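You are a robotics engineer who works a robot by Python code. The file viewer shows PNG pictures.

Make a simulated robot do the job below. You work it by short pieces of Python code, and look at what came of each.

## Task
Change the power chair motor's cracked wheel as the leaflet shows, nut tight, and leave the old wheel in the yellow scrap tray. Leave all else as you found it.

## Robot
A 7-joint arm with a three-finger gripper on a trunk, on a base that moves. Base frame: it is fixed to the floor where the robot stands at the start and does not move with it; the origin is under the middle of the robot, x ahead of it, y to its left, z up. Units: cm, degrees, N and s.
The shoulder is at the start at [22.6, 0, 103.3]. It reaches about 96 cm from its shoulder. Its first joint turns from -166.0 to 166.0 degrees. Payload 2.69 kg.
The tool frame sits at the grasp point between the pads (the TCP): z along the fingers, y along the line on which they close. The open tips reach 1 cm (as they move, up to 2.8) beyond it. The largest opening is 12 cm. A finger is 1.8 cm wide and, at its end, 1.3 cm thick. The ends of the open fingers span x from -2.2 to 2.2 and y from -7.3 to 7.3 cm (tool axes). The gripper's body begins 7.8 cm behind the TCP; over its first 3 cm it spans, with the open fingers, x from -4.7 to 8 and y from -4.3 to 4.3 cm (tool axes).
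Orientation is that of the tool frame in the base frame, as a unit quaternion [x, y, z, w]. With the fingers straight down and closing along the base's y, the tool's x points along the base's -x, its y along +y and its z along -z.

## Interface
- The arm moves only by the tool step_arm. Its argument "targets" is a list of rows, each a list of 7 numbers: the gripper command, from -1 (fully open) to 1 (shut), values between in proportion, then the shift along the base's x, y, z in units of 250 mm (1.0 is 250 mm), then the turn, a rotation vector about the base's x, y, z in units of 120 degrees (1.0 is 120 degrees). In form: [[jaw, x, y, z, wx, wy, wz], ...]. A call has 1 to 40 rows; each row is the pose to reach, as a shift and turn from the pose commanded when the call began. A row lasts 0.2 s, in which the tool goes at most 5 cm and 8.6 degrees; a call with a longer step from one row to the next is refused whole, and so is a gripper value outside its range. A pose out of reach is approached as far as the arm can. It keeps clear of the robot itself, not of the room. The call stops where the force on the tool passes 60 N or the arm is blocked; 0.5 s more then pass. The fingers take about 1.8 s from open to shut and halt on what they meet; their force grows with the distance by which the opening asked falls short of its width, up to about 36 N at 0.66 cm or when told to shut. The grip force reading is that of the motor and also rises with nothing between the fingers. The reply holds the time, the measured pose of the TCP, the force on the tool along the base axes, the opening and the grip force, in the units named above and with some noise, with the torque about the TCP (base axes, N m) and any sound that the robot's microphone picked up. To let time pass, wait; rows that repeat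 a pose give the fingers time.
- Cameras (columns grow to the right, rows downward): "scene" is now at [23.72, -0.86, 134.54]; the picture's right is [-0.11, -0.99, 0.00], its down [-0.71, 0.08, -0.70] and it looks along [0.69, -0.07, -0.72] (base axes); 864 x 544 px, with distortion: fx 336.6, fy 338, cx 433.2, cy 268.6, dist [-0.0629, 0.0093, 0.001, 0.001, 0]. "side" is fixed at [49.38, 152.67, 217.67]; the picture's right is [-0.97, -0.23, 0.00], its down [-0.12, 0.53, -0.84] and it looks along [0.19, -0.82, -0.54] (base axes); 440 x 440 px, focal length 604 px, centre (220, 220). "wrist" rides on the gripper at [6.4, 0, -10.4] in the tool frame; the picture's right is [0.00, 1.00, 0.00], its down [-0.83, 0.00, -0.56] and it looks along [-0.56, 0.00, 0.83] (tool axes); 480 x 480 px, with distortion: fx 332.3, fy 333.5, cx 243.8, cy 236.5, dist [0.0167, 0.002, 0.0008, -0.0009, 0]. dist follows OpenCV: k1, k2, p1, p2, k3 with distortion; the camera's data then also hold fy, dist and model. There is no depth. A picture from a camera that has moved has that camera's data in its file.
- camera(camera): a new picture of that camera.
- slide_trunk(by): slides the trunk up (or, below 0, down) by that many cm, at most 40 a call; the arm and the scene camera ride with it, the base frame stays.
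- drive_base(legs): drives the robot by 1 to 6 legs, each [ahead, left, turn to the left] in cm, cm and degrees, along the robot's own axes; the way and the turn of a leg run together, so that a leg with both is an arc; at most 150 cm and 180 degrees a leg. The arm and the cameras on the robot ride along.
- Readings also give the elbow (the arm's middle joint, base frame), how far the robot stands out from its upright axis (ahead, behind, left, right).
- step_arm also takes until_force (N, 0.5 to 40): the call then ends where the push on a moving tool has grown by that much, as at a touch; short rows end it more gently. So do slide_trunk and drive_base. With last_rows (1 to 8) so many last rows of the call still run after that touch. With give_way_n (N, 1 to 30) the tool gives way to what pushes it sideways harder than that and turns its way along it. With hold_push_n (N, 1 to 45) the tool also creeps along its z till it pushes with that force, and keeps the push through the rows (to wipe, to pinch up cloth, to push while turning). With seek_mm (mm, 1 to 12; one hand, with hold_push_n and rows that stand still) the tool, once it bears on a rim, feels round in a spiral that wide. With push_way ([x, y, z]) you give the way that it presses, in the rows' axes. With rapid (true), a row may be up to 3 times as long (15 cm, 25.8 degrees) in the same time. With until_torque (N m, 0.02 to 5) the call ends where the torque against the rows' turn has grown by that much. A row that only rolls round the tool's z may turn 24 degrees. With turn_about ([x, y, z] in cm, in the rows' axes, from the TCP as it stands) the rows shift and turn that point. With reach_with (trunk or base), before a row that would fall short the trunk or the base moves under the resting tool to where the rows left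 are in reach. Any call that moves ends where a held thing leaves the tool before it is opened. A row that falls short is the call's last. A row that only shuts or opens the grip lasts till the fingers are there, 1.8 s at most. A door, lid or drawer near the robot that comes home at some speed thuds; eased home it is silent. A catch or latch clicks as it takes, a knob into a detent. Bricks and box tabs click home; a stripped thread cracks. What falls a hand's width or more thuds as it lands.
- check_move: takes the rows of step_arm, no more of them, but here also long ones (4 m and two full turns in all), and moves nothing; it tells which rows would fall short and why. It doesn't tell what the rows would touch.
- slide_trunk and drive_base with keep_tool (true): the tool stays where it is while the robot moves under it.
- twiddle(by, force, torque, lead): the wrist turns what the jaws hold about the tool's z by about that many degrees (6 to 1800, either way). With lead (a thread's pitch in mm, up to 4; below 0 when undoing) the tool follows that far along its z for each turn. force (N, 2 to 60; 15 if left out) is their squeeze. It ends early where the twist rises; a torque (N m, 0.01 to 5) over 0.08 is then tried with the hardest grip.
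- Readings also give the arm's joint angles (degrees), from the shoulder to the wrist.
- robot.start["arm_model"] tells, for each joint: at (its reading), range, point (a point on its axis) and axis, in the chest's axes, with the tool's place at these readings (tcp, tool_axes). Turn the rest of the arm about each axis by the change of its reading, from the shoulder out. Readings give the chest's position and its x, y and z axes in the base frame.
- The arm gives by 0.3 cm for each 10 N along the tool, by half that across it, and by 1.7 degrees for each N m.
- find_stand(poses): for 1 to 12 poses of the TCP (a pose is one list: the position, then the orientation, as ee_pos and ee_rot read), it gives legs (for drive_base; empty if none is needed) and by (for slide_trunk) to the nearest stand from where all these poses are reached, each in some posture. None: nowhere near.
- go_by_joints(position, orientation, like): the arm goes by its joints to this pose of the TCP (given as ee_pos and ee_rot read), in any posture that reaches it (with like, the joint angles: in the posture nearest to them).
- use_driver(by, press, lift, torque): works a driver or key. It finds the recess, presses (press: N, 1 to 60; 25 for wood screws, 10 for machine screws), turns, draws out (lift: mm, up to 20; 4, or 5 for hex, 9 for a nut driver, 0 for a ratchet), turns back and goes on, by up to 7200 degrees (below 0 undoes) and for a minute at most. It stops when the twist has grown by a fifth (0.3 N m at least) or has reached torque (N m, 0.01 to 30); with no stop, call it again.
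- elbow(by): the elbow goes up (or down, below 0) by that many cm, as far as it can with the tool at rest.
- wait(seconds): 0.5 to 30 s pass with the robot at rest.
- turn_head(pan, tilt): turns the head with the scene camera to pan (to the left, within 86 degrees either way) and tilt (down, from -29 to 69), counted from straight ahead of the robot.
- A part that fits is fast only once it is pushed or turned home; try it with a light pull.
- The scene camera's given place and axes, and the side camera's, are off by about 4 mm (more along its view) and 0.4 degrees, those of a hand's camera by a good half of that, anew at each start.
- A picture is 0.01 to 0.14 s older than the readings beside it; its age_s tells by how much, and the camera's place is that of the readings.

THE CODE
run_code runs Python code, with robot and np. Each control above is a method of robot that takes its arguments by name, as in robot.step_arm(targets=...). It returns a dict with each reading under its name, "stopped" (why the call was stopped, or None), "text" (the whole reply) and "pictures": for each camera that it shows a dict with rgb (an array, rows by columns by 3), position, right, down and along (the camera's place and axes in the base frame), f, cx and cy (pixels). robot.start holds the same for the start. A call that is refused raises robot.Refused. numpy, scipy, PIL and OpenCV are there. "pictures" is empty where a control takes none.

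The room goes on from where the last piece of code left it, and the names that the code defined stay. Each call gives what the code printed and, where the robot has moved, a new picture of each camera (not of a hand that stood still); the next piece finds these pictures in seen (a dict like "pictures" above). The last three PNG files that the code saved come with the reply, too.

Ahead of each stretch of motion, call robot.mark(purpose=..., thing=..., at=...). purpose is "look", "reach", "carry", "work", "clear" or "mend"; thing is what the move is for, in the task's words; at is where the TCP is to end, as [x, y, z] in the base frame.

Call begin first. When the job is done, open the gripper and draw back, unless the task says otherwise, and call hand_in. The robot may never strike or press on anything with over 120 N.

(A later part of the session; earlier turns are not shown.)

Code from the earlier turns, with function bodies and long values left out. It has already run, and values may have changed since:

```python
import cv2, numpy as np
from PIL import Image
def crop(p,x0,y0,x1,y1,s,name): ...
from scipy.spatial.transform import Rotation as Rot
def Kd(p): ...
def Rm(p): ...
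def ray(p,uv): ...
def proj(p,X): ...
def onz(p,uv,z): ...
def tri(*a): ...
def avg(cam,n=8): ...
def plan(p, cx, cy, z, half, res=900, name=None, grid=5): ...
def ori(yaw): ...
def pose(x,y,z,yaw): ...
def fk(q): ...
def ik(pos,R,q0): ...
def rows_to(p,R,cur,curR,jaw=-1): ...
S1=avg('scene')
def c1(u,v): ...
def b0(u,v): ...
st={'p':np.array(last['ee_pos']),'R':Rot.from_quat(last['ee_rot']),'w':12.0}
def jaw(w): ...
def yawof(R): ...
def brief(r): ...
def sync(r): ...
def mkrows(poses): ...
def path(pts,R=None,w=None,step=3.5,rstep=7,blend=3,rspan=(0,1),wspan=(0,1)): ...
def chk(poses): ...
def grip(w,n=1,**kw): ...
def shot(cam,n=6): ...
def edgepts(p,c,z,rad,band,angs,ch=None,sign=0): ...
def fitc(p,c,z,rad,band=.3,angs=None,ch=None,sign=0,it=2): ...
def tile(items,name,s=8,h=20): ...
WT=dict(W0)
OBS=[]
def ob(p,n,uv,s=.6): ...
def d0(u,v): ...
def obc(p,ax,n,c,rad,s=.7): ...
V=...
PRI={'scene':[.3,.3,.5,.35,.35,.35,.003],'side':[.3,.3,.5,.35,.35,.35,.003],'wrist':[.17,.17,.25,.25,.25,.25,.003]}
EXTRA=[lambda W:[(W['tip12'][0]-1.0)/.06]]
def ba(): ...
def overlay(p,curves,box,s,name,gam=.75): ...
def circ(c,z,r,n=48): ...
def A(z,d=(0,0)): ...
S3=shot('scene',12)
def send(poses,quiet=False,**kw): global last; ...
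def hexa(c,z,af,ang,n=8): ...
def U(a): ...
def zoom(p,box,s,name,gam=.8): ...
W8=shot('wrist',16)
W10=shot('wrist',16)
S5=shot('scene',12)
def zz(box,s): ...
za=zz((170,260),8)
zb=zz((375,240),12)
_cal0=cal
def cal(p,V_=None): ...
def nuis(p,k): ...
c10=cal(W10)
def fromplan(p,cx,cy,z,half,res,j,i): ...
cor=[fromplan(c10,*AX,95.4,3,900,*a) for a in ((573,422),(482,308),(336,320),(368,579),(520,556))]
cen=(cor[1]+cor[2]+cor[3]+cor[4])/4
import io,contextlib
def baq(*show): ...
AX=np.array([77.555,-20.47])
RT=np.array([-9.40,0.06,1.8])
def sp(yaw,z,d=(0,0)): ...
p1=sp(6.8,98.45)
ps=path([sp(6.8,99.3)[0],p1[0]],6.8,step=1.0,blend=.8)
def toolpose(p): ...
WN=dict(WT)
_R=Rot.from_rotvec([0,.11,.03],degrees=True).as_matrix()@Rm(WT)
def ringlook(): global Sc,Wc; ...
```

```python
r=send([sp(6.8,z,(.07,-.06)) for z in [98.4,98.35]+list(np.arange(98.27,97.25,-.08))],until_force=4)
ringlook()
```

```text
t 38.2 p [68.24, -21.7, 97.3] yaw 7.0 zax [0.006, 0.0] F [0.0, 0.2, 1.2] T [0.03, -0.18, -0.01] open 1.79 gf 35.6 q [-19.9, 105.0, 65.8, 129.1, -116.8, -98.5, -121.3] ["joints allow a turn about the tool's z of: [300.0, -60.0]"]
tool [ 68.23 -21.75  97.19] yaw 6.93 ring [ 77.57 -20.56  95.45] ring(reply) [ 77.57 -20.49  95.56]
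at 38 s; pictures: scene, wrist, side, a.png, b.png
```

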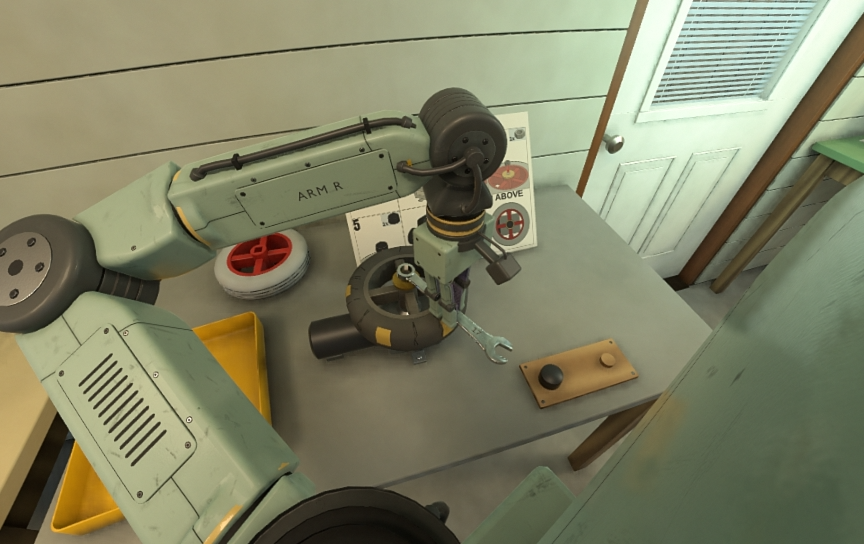

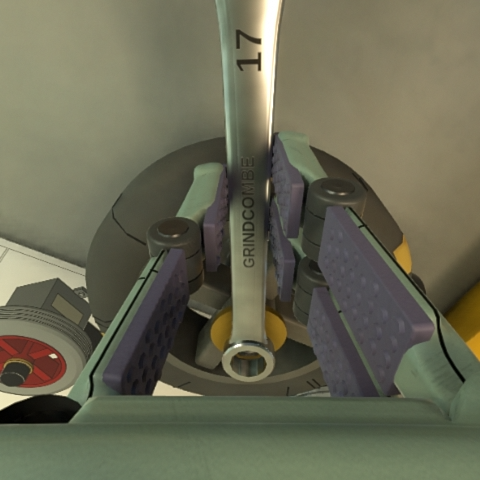

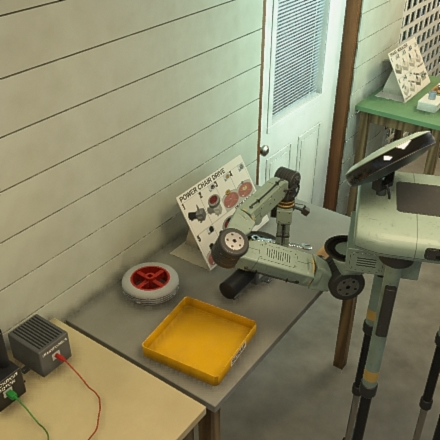

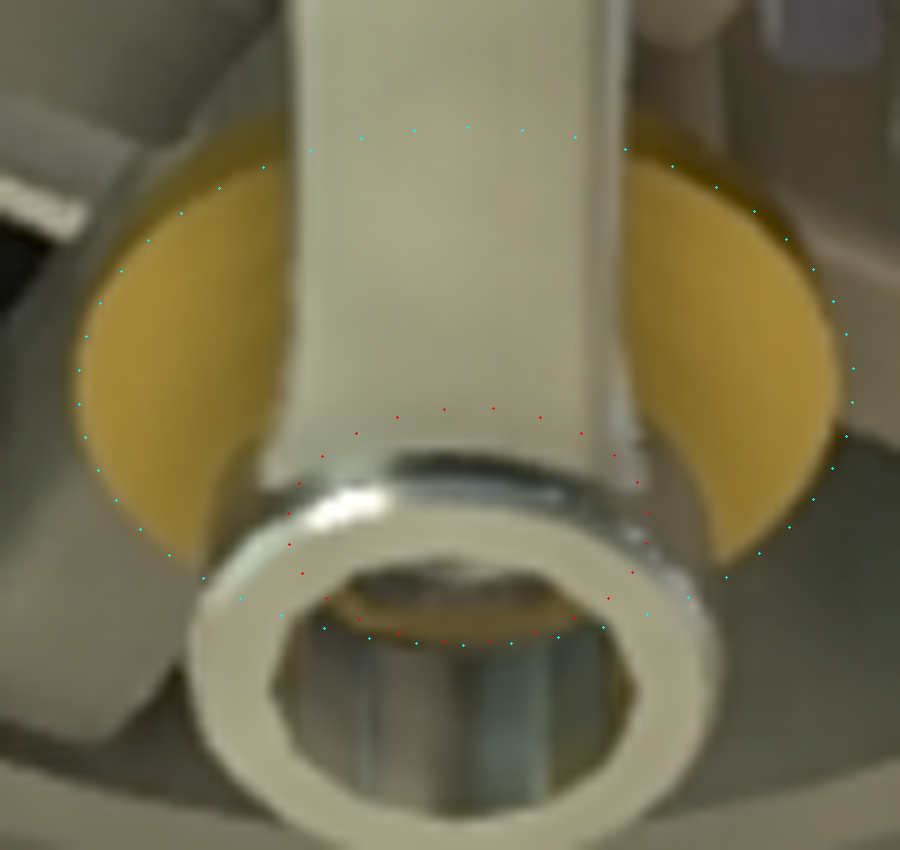

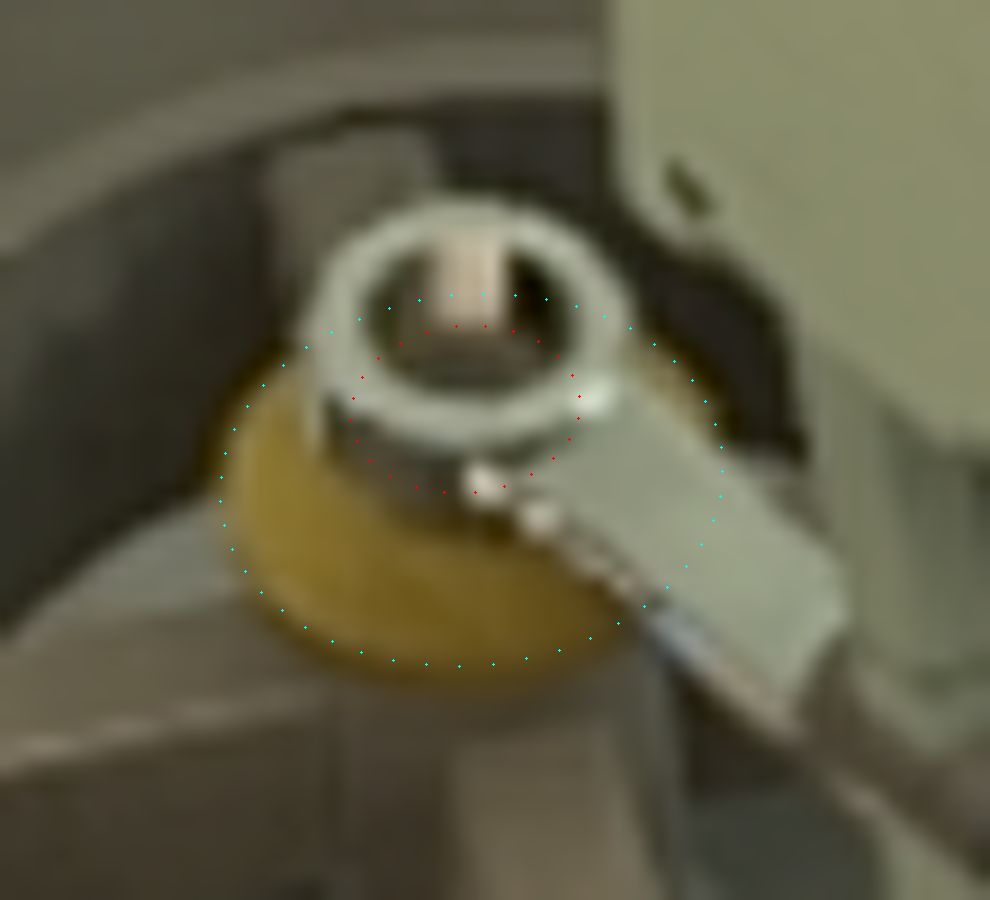

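```python
W11=shot('wrist',20);S6=shot('scene',24)
tp,tR=toolpose(W10);rg=tp+tR.apply(RT)
rg=onz(cal(W10),za(625,704),rg[2])
def stretch(a):
    a=a.astype(float);lo,hi=np.percentile(a,[.5,99]);return (np.clip((a-lo)/(hi-lo),0,1)*255).astype(np.uint8)
i1=plan(cal(W10),*rg,1.6,560,grid=0);c=onz(cal(W10),OBS[[i for i,o in enumerate(OBS) if o[1]=='nut'][0]][2],95.46);i2=plan(cal(W10),*c,1.6,560,grid=0)
i3=plan(cal(S5),*AX,95.46,1.6,560,grid=0);i4=plan(cal(S3),*AX,95.46,1.6,560,grid=0)
ims=[stretch(i).copy() for i in (i1,i2,i3,i4)]
for k,i in enumerate(ims):
    for a in (np.arange(0,360,30)+2.65 if k==0 else np.arange(0,360,60)+37.3):
        u=U(a)*.981*175;cv2.circle(i,(int(280-u[1]),int(280-u[0])),2,(255,0,0),-1)
    cv2.circle(i,(280,280),2,(255,0,0),-1)
Image.fromarray(np.vstack([np.hstack(ims[:2]),np.hstack(ims[2:])])).save('a.png')
print(tri((cal(W11),zz((203,295),10)(454,688)),(cal(S6),zz((380,252),18)(468,320))))
def shift(a,b,box):
    x0,y0,x1,y1=box;g=lambda p:cv2.cvtColor(p['rgb'][y0:y1,x0:x1],cv2.COLOR_RGB2GRAY).astype(np.float32)
    M=np.eye(2,3,dtype=np.float32);cc,M=cv2.findTransformECC(g(a),g(b),M,cv2.MOTION_TRANSLATION,(3,100,1e-6),None,1);return cc,M[:,2]
print(shift(S5,S6,(340,280,400,350)),shift(S1,S6,(340,280,400,350)),shift(S1,S5,(340,280,400,350)))
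zoom(S6,(380,250,525,365),7,'b.png');D1=shot('side',16);zoom(D1,(225,205,325,275),10,'c.png')
```

```text
(array([ 77.53, -20.57,  96.49]), [0.01327429681652929, 0.013274296816525089])
(0.9934684277614271, array([-0.1,  0. ], dtype=float32)) (0.9656779207624789, array([-0.09, -0.15], dtype=float32)) (0.956075701799927, array([ 0.02, -0.15], dtype=float32))
at 38 s; pictures: a.png, b.png, c.png
```

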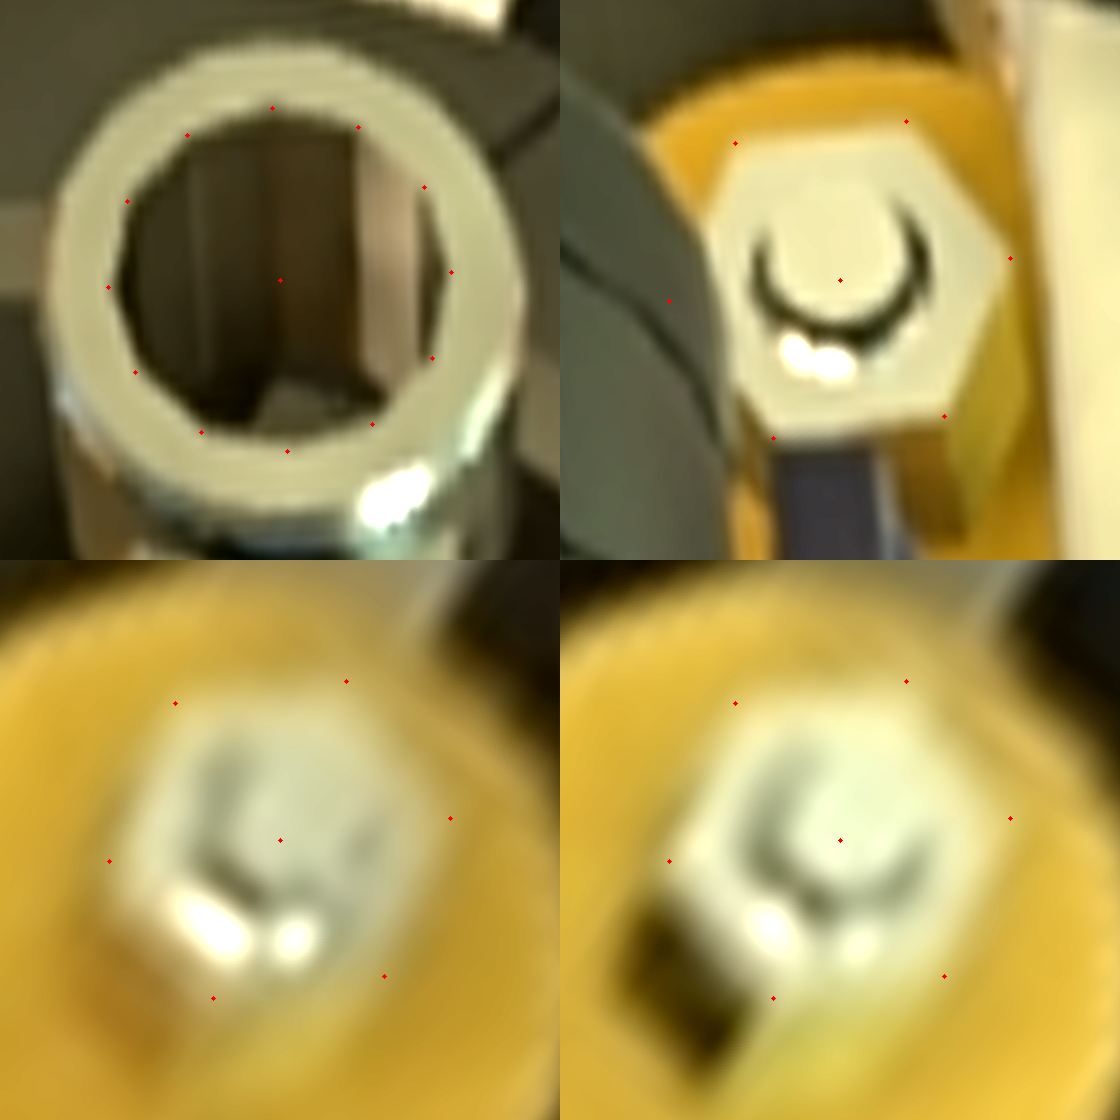

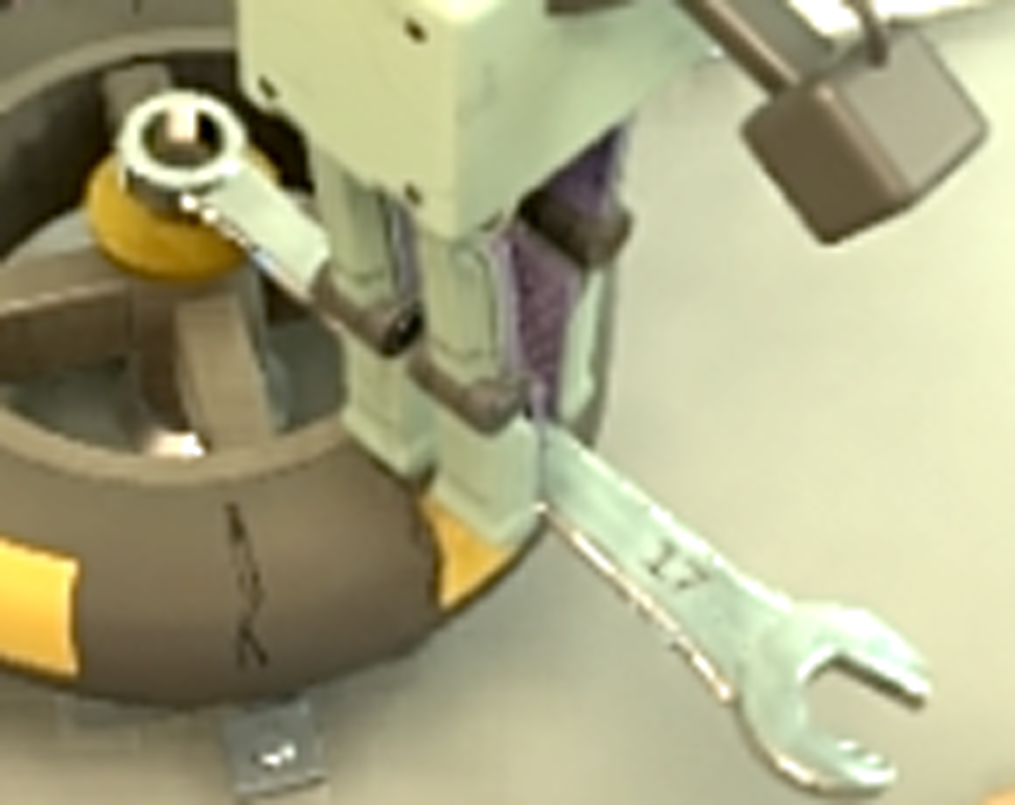

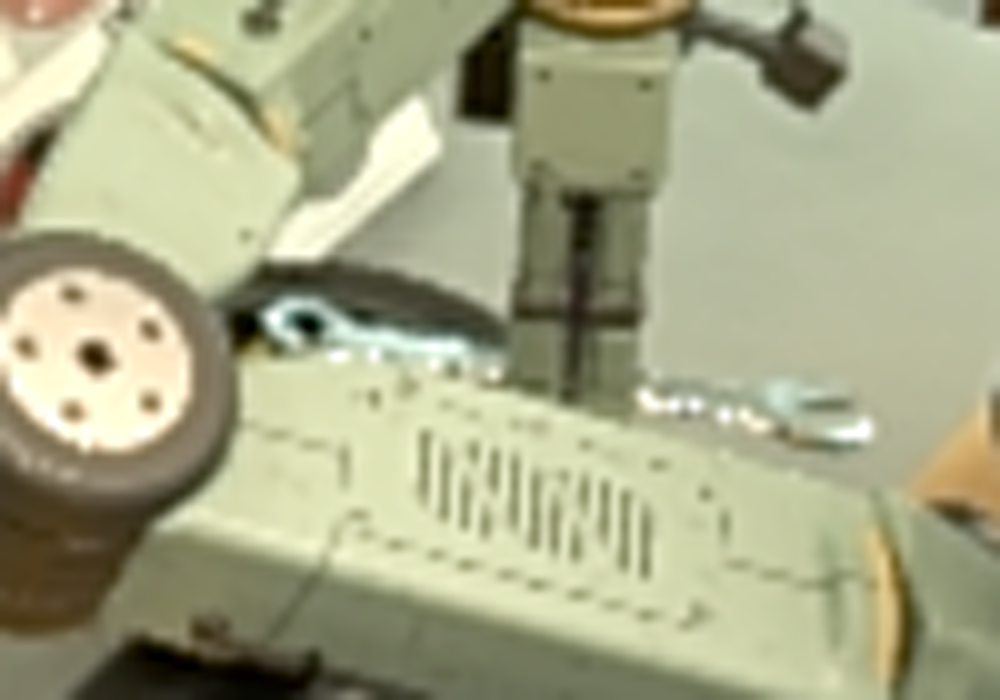

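```python
def ringtool(uv):
    o,v=ray(cal(WT),uv);c=np.array([0,0,2.35]);L=np.linalg.norm(np.array([-9.42,.06,1.8])-c)
    b=v@(o-c);t=-b+np.sqrt(b*b-((o-c)@(o-c)-L*L));X=o+t*v
    return X,np.degrees(np.arctan2(c[2]-X[2],-X[0])-np.arctan2(.55,9.42))
print(ringtool(za(625,704)),ringtool(zz((203,295),10)(454,688)))
robot.mark(purpose='mend',thing='spanner, ring onto the nut',at=list(st['p']))
u=np.r_[U(7),0];p0=st['p'].copy();R=st['R'];dz=np.array([0,0,1.]);lat=np.r_[U(97),0]*.03
ps=[(p0-u*.15,R,0),(p0-u*.3-dz*.04+lat,R,0),(p0-u*.3-dz*.08+lat,R,0)]+[(p0+u*d-dz*.08+lat,R,0) for d in np.arange(-.25,.26,.04)]
r=send(ps,until_force=3.5);print((st['p']-p0)@u)
ringlook()
```

```text
(array([-9.42,  0.08,  1.83]), np.float64(-0.18323353920399307)) (array([-9.3 ,  0.08,  0.75]), np.float64(6.430542772240647))
t 41.4 p [68.15, -21.66, 97.11] yaw 6.8 zax [0.002, 0.002] F [-0.4, -0.9, -0.1] T [-0.04, -0.13, -0.09] open 1.79 gf 35.8 q [-19.9, 104.8, 65.8, 129.2, -116.8, -98.5, -121.2] ["joints allow a turn about the tool's z of: [300.0, -60.0]", "stopped in row 13: the force on the tool changed by as much as was asked; the commanded pose now lies on the row's line, as far along as the tool got"]
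-0.14199999999998167
tool [ 68.32 -21.65  97.19] yaw 6.74 ring [ 77.65 -20.49  95.43] ring(reply) [ 77.48 -20.49  95.33]
at 41 s; pictures: scene, wrist, side, a.png, b.png
```

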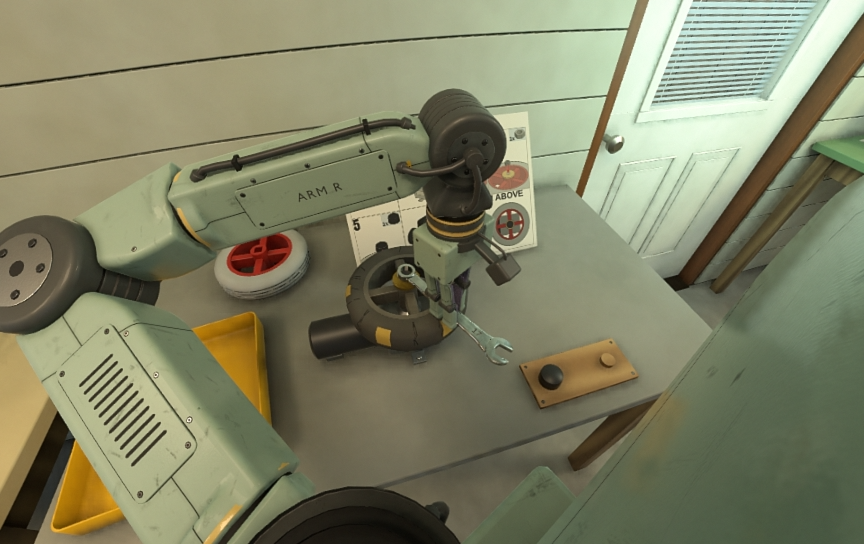

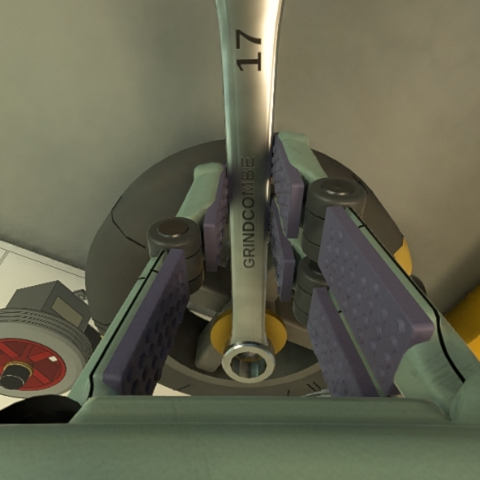

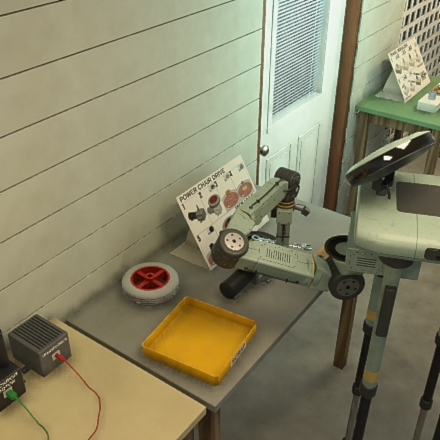

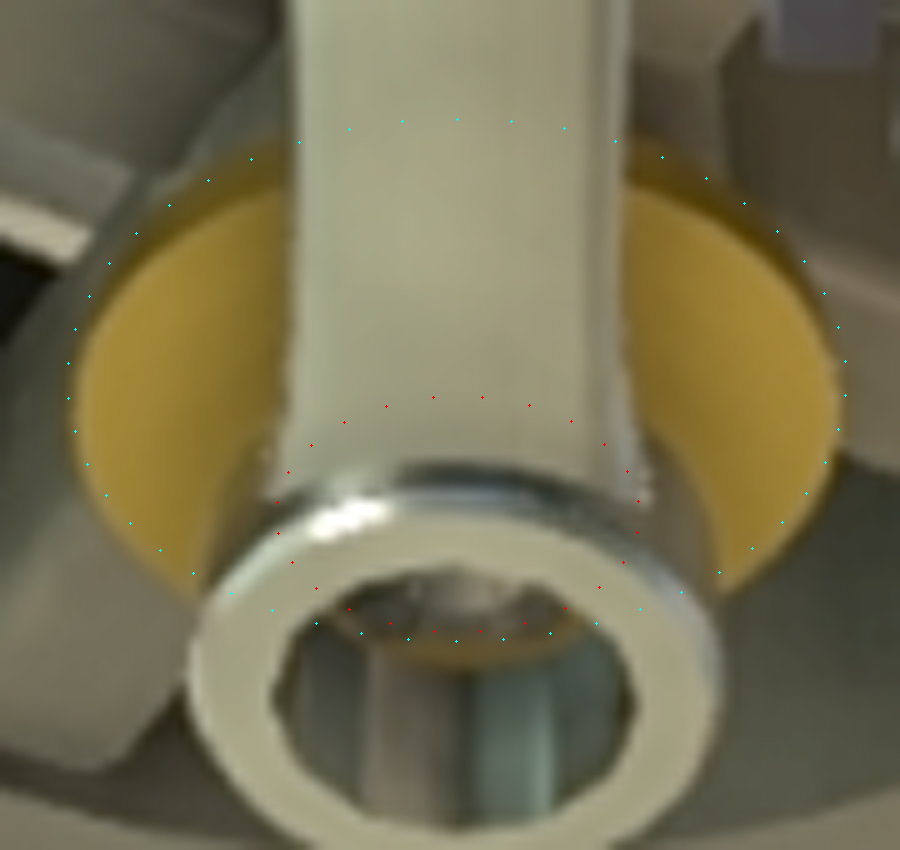

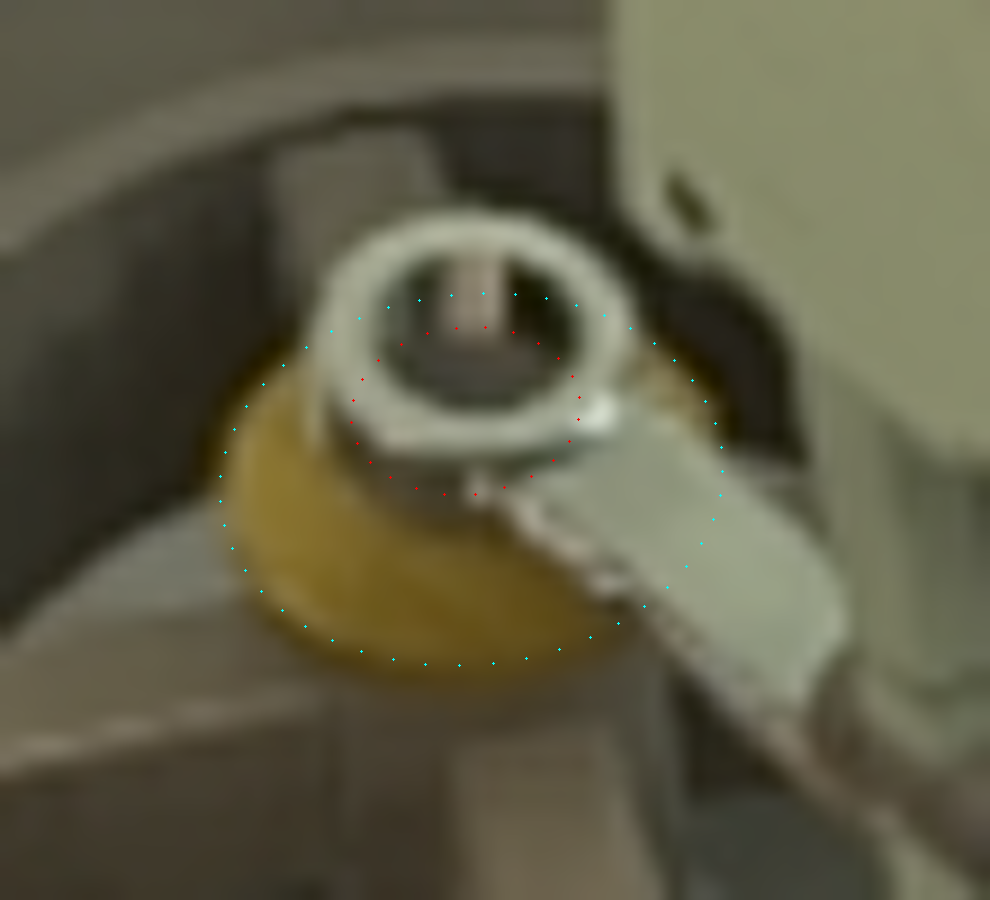

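```python
def about(pt_tool,rv_deg,shift,n):
    c=st['p']+st['R'].apply(pt_tool);out=[]
    for f in np.linspace(0,1,n+1)[1:]:
        R=Rot.from_rotvec(np.array(rv_deg)*f,degrees=True)*st['R'];out.append((c+np.array(shift)*f-R.apply(pt_tool),R,st['w']))
    return out
print(ringtool(zz((203,295),10)(455,698)))
ps=about([-8.58,.08,1.78],np.r_[U(97),0]*7.0,u*.04-dz*.25-np.r_[U(97),0]*.03,8)
print(ps[-1][0]-st['p'])
r=send(ps,until_force=12)
RT=np.array([-9.29,.08,.68])
def ringlook():
    global Wc,Sc
    Wc=shot('wrist',10);Sc=shot('scene',10)
    tp,tR=toolpose(Wc);print('tool',tp,'yaw %.2f'%yawof(tR),'ring',tp+tR.apply(RT),'ring(reply)',Wc['ee']+Wc['eR'].apply(RT))
    z=(tp+tR.apply(RT))[2]
    overlay(cal(Wc),[circ(AX,z,1.0,24),circ(AX,94.6,2.22)],(203,305,293,395),10,'a.png');overlay(cal(Sc),[circ(AX,z,1.0,24),circ(AX,94.6,2.22)],(380,252,435,302),14,'b.png')
ringlook()
```

```text
(array([-9.29,  0.09,  0.68]), np.float64(6.849287807280995))
[0.32 0.01 0.78]
t 43.3 p [68.48, -21.6, 97.86] yaw 6.9 zax [-0.115, -0.019] F [1.1, -0.4, 1.3] T [-0.01, -0.2, -0.07] open 1.79 gf 35.9 q [-20.8, 101.8, 65.1, 125.8, -120.5, -99.1, -118.1] ["joints allow a turn about the tool's z of: [290.0, -60.0]"]
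tool [ 68.49 -21.63  97.9 ] yaw 6.83 ring [ 77.57 -20.46  96.15] ring(reply) [ 77.55 -20.43  96.1 ]
at 43 s; pictures: scene, wrist, side, a.png, b.png
```

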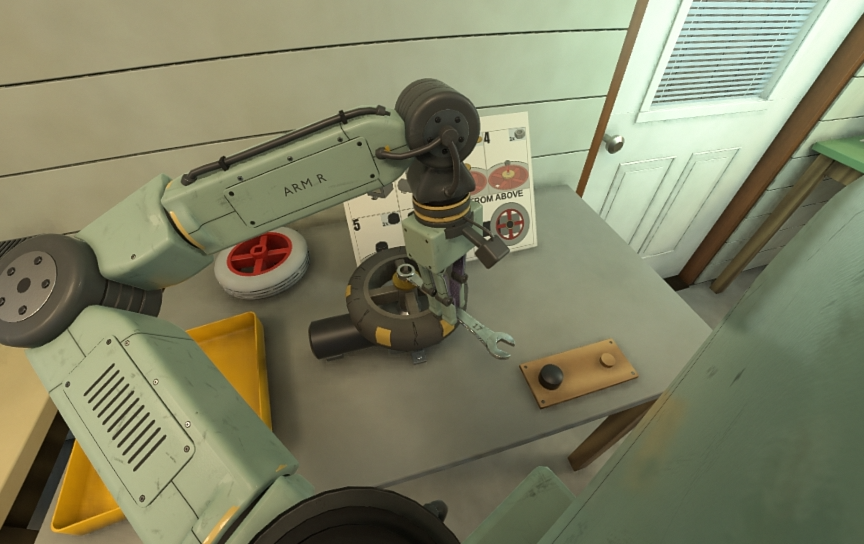

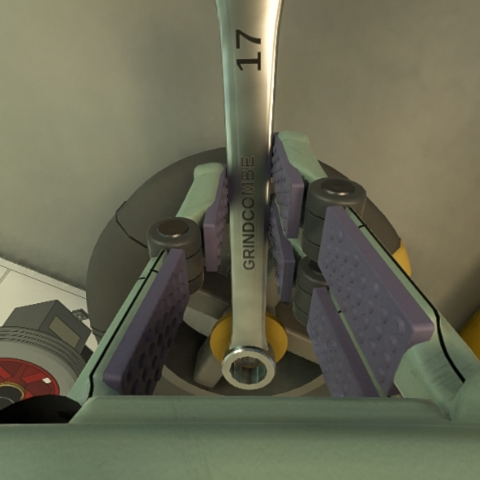

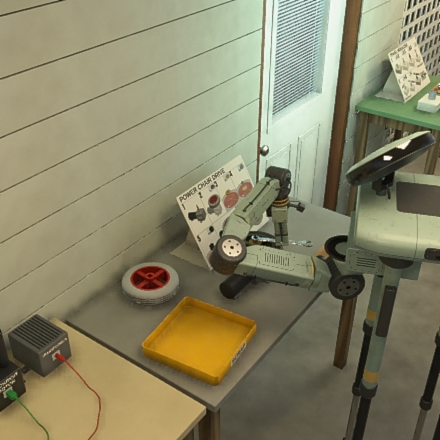

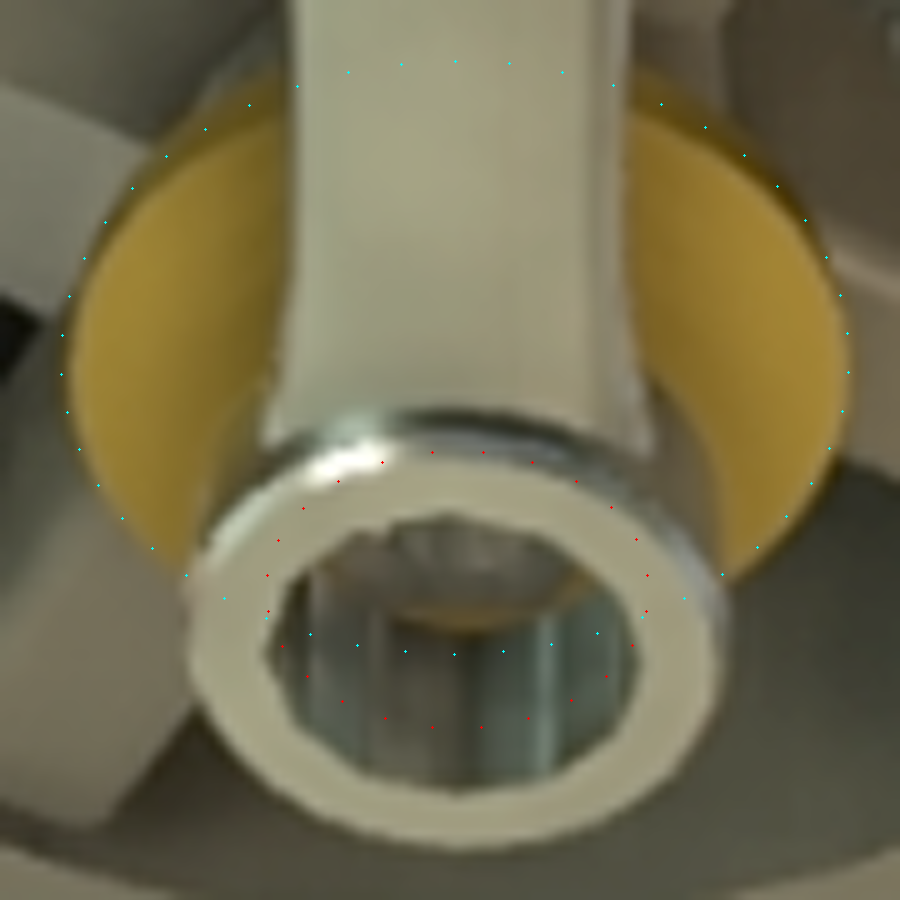

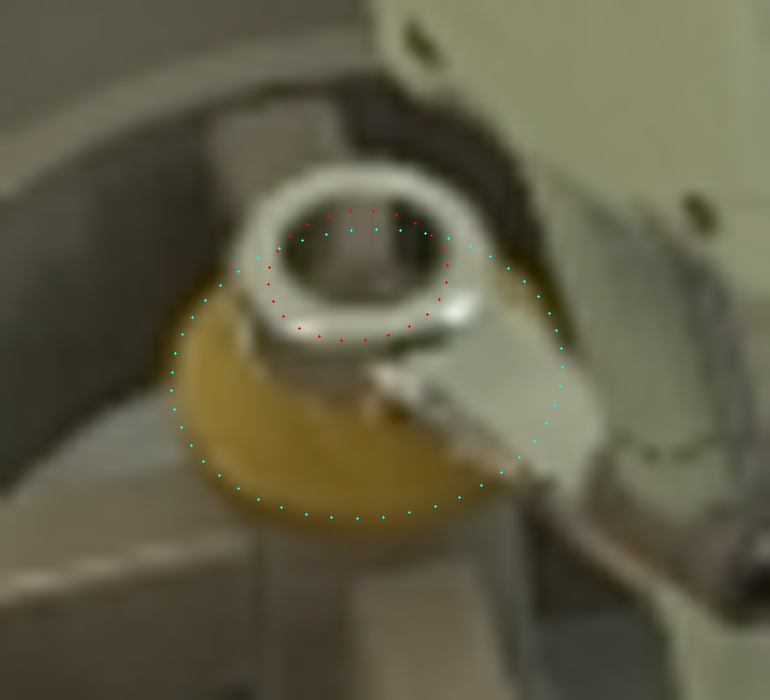

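```python
W12=shot('wrist',40);S7=shot('scene',30)
print(ringtool(zz((203,305),10)(453,653)))
def zoom2(p,box,s,lo,hi):
    x0,y0,x1,y1=box;a=p['rgb'][y0:y1,x0:x1].astype(float)
    return cv2.resize((np.clip((a-lo)/(hi-lo),0,1)*255).astype(np.uint8),None,fx=s,fy=s,interpolation=cv2.INTER_CUBIC)
Image.fromarray(np.vstack([zoom2(W12,(224,352,272,378),20,20,100),zoom2(W11,(224,346,272,372),20,20,100)])).save('a.png')
c10=cal(W10)
print('nut',onz(c10,OBS[[i for i,o in enumerate(OBS) if o[1]=='nut'][0]][2],95.46))
overlay(c10,[circ(onz(c10,OBS[[i for i,o in enumerate(OBS) if o[1]=='nut'][0]][2],95.46),z,r_) for z,r_ in((94.6,2.2),(93.29,6.19),(93.29,6.95))]+[hexa(onz(c10,OBS[[i for i,o in enumerate(OBS) if o[1]=='nut'][0]][2],95.46),z,1.7,37.3,4) for z in (95.46,94.6)],(255,268,305,332),16,'b.png')
Image.fromarray(zoom2(S7,(385,256,425,296),22,10,170)).save('c.png')
for W in (W11,W12):
    fitc(cal(W),AX,94.6,2.2,.3,np.r_[np.arange(60,140,3),np.arange(-125,-45,3)],ch=(1,.5,-1),sign=-1)
    tp,tR=toolpose(W);print(tp,tR.apply(ringtool(zz((203,305),10)(453,653))[0] if W is W12 else ringtool(zz((203,295),10)(454,688))[0])+tp)
```

```text
(array([-9.21,  0.07,  0.31]), np.float64(9.15244941485758))
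nut [ 77.56 -20.45  95.46]
circle [77.529, -20.527, 2.182] z 94.6 n 54 med 0.006
[ 68.23 -21.75  97.19] [ 77.46 -20.55  96.5 ]
circle [77.658, -20.435, 2.198] z 94.6 n 54 med 0.006
[ 68.49 -21.63  97.9 ] [ 77.53 -20.47  96.53]
at 43 s; pictures: a.png, b.png, c.png
```

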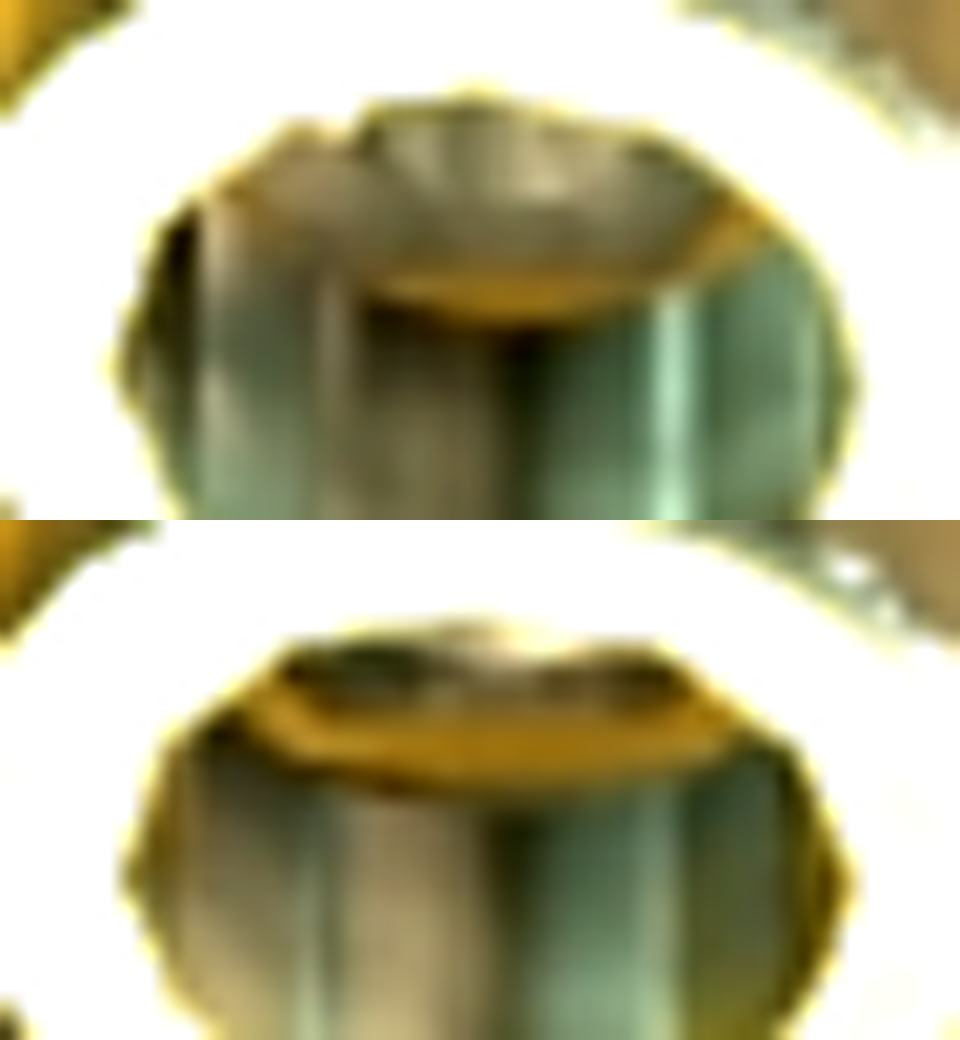

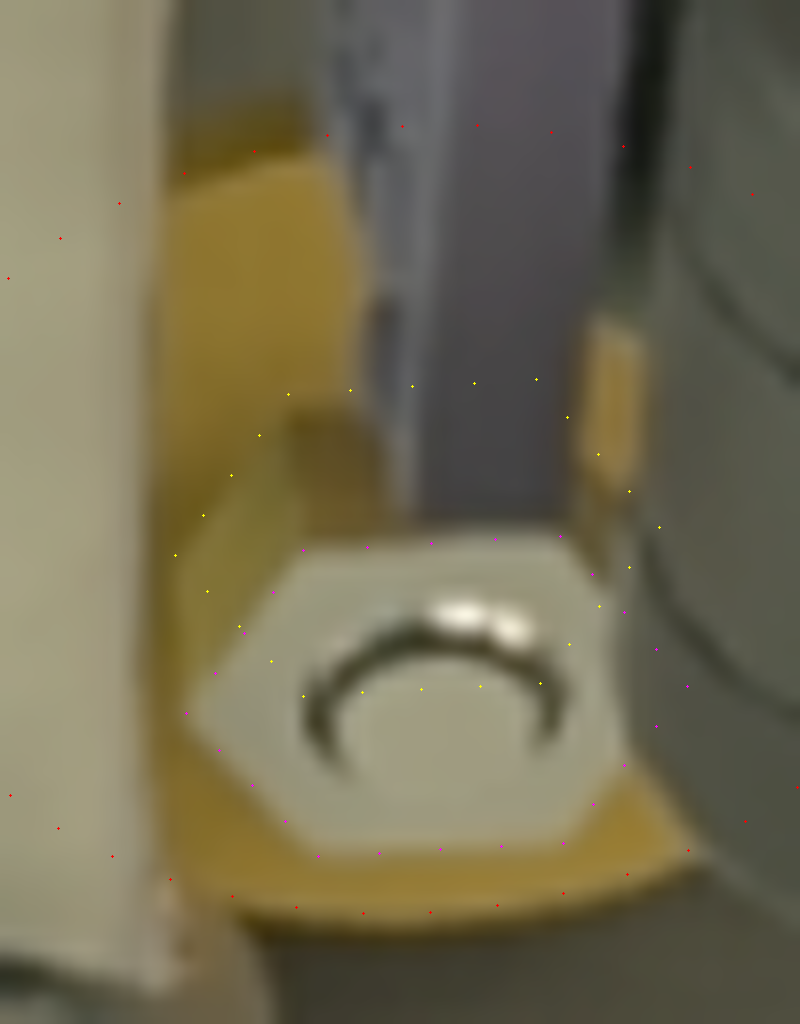

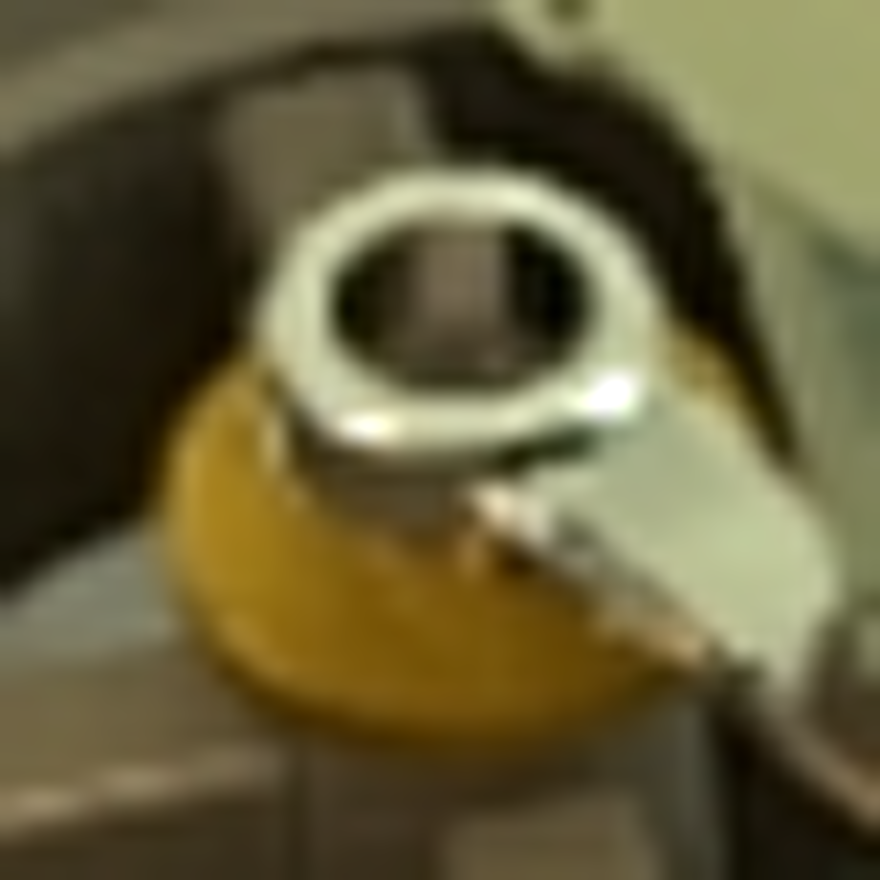

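```python
RB=np.array([-9.38,.09,1.35])
c=st['p']+st['R'].apply(RB)
Rl=Rot.from_rotvec(np.r_[U(97),0]*2.2+np.r_[U(7),0]*-1.5,degrees=True)*st['R']
ps=[]
def rz(a): return Rot.from_euler('z',a,degrees=True)
n=30
for i in range(n):
    a=-4+10*i/(n-1);R=rz(a)*Rl
    d=np.r_[U(60*i)*.065,0]+[-.02,-.01,0]
    ps.append((c+d-R.apply(RB),R,0))
r=send(ps,until_force=4)
RT=np.array([-9.21,.07,.31]);ringlook()
```

```text
t 49.9 p [68.73, -22.55, 98.38] yaw 12.5 zax [-0.146, -0.062] F [0.2, 0.2, -0.8] T [-0.01, 0.04, -0.01] open 1.79 gf 35.6 q [-21.3, 101.5, 65.0, 124.6, -121.1, -97.1, -122.5] ["joints allow a turn about the tool's z of: [300.0, -60.0]"]
tool [ 68.63 -22.56  98.21] yaw 12.65 ring [ 77.44 -20.52  96.47] ring(reply) [ 77.55 -20.53  96.64]
at 50 s; pictures: scene, wrist, side, a.png, b.png
```

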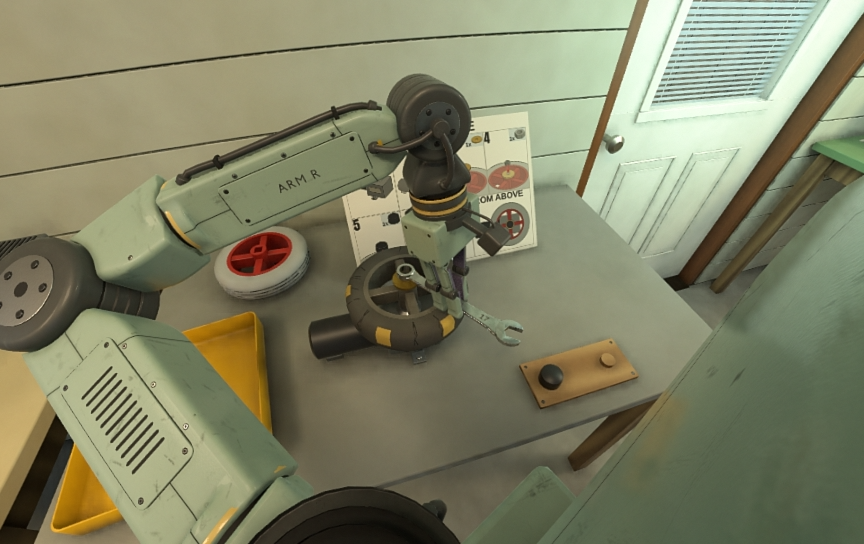

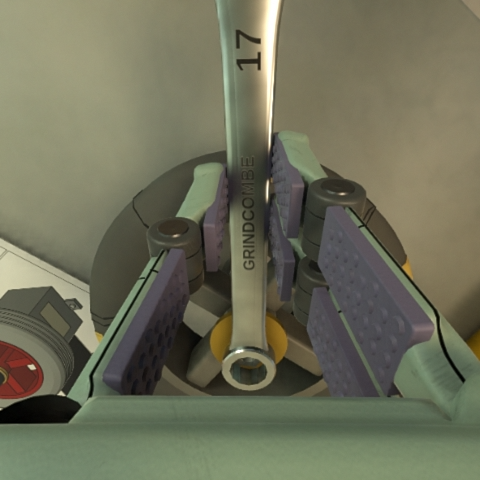

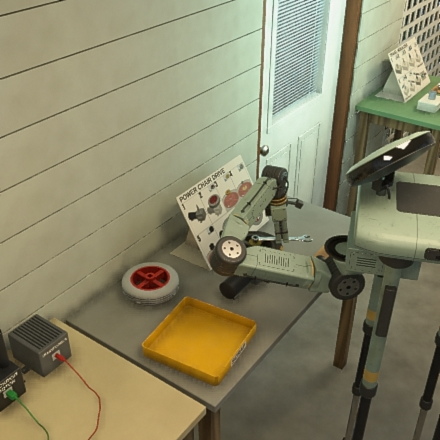

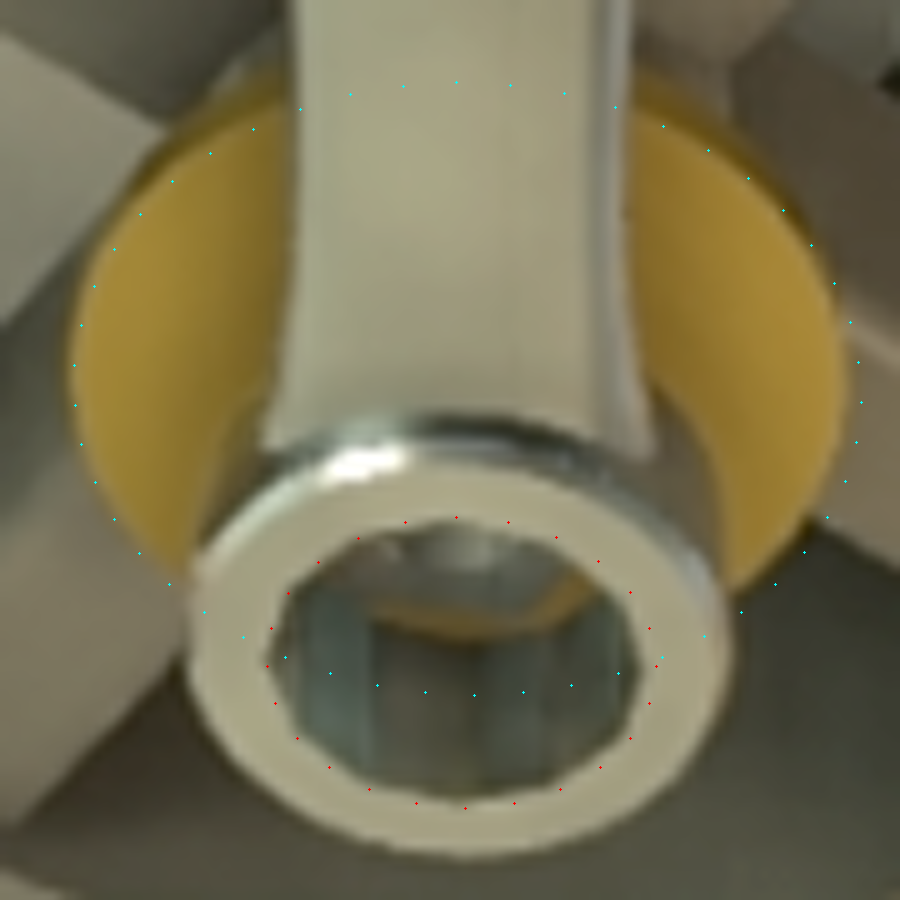

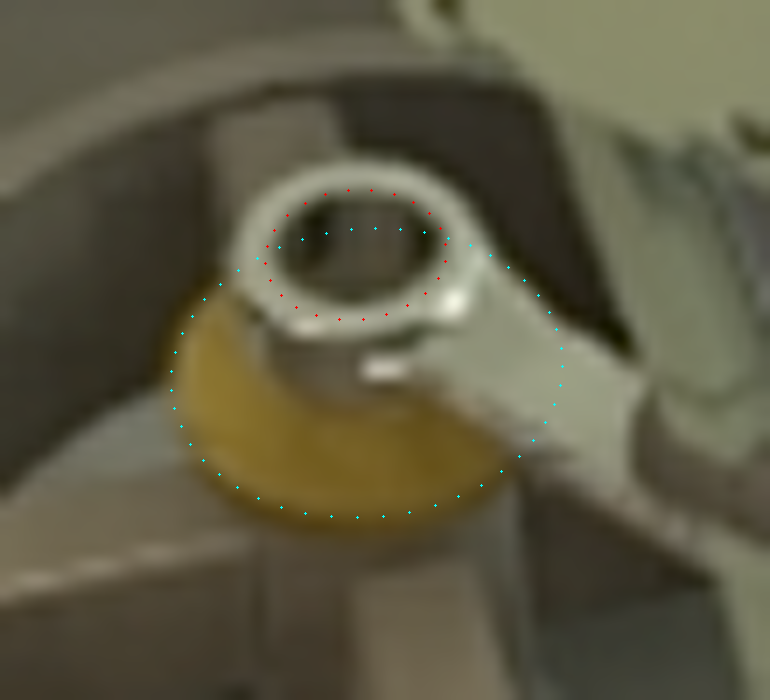

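```python
c=st['p']+st['R'].apply(RB);Rl=st['R']
ps=[]
angs=[2,4,6,7.5,9,10.5,12,14,16.5,19,21,22.2,23.4,24.6]
for i,a in enumerate(angs):
    R=rz(a)*Rl
    ps.append((c+np.array([0,.02,-.1-.12*i/len(angs)])-R.apply(RB),R,0))
r=send(ps,until_force=4)
ringlook()
```

```text
t 53.2 p [70.51, -25.94, 97.92] yaw 37.1 zax [-0.111, -0.121] F [1.2, -0.4, -0.7] T [-0.01, -0.05, -0.09] open 1.79 gf 35.5 q [-20.2, 106.3, 69.4, 121.2, -119.1, -89.8, -143.4] ["joints allow a turn about the tool's z of: [320.0, -40.0]"]
tool [ 70.51 -25.89  97.9 ] yaw 37.10 ring [ 77.68 -20.39  96.11] ring(reply) [ 77.68 -20.44  96.12]
at 53 s; pictures: scene, wrist, side, a.png, b.png
```

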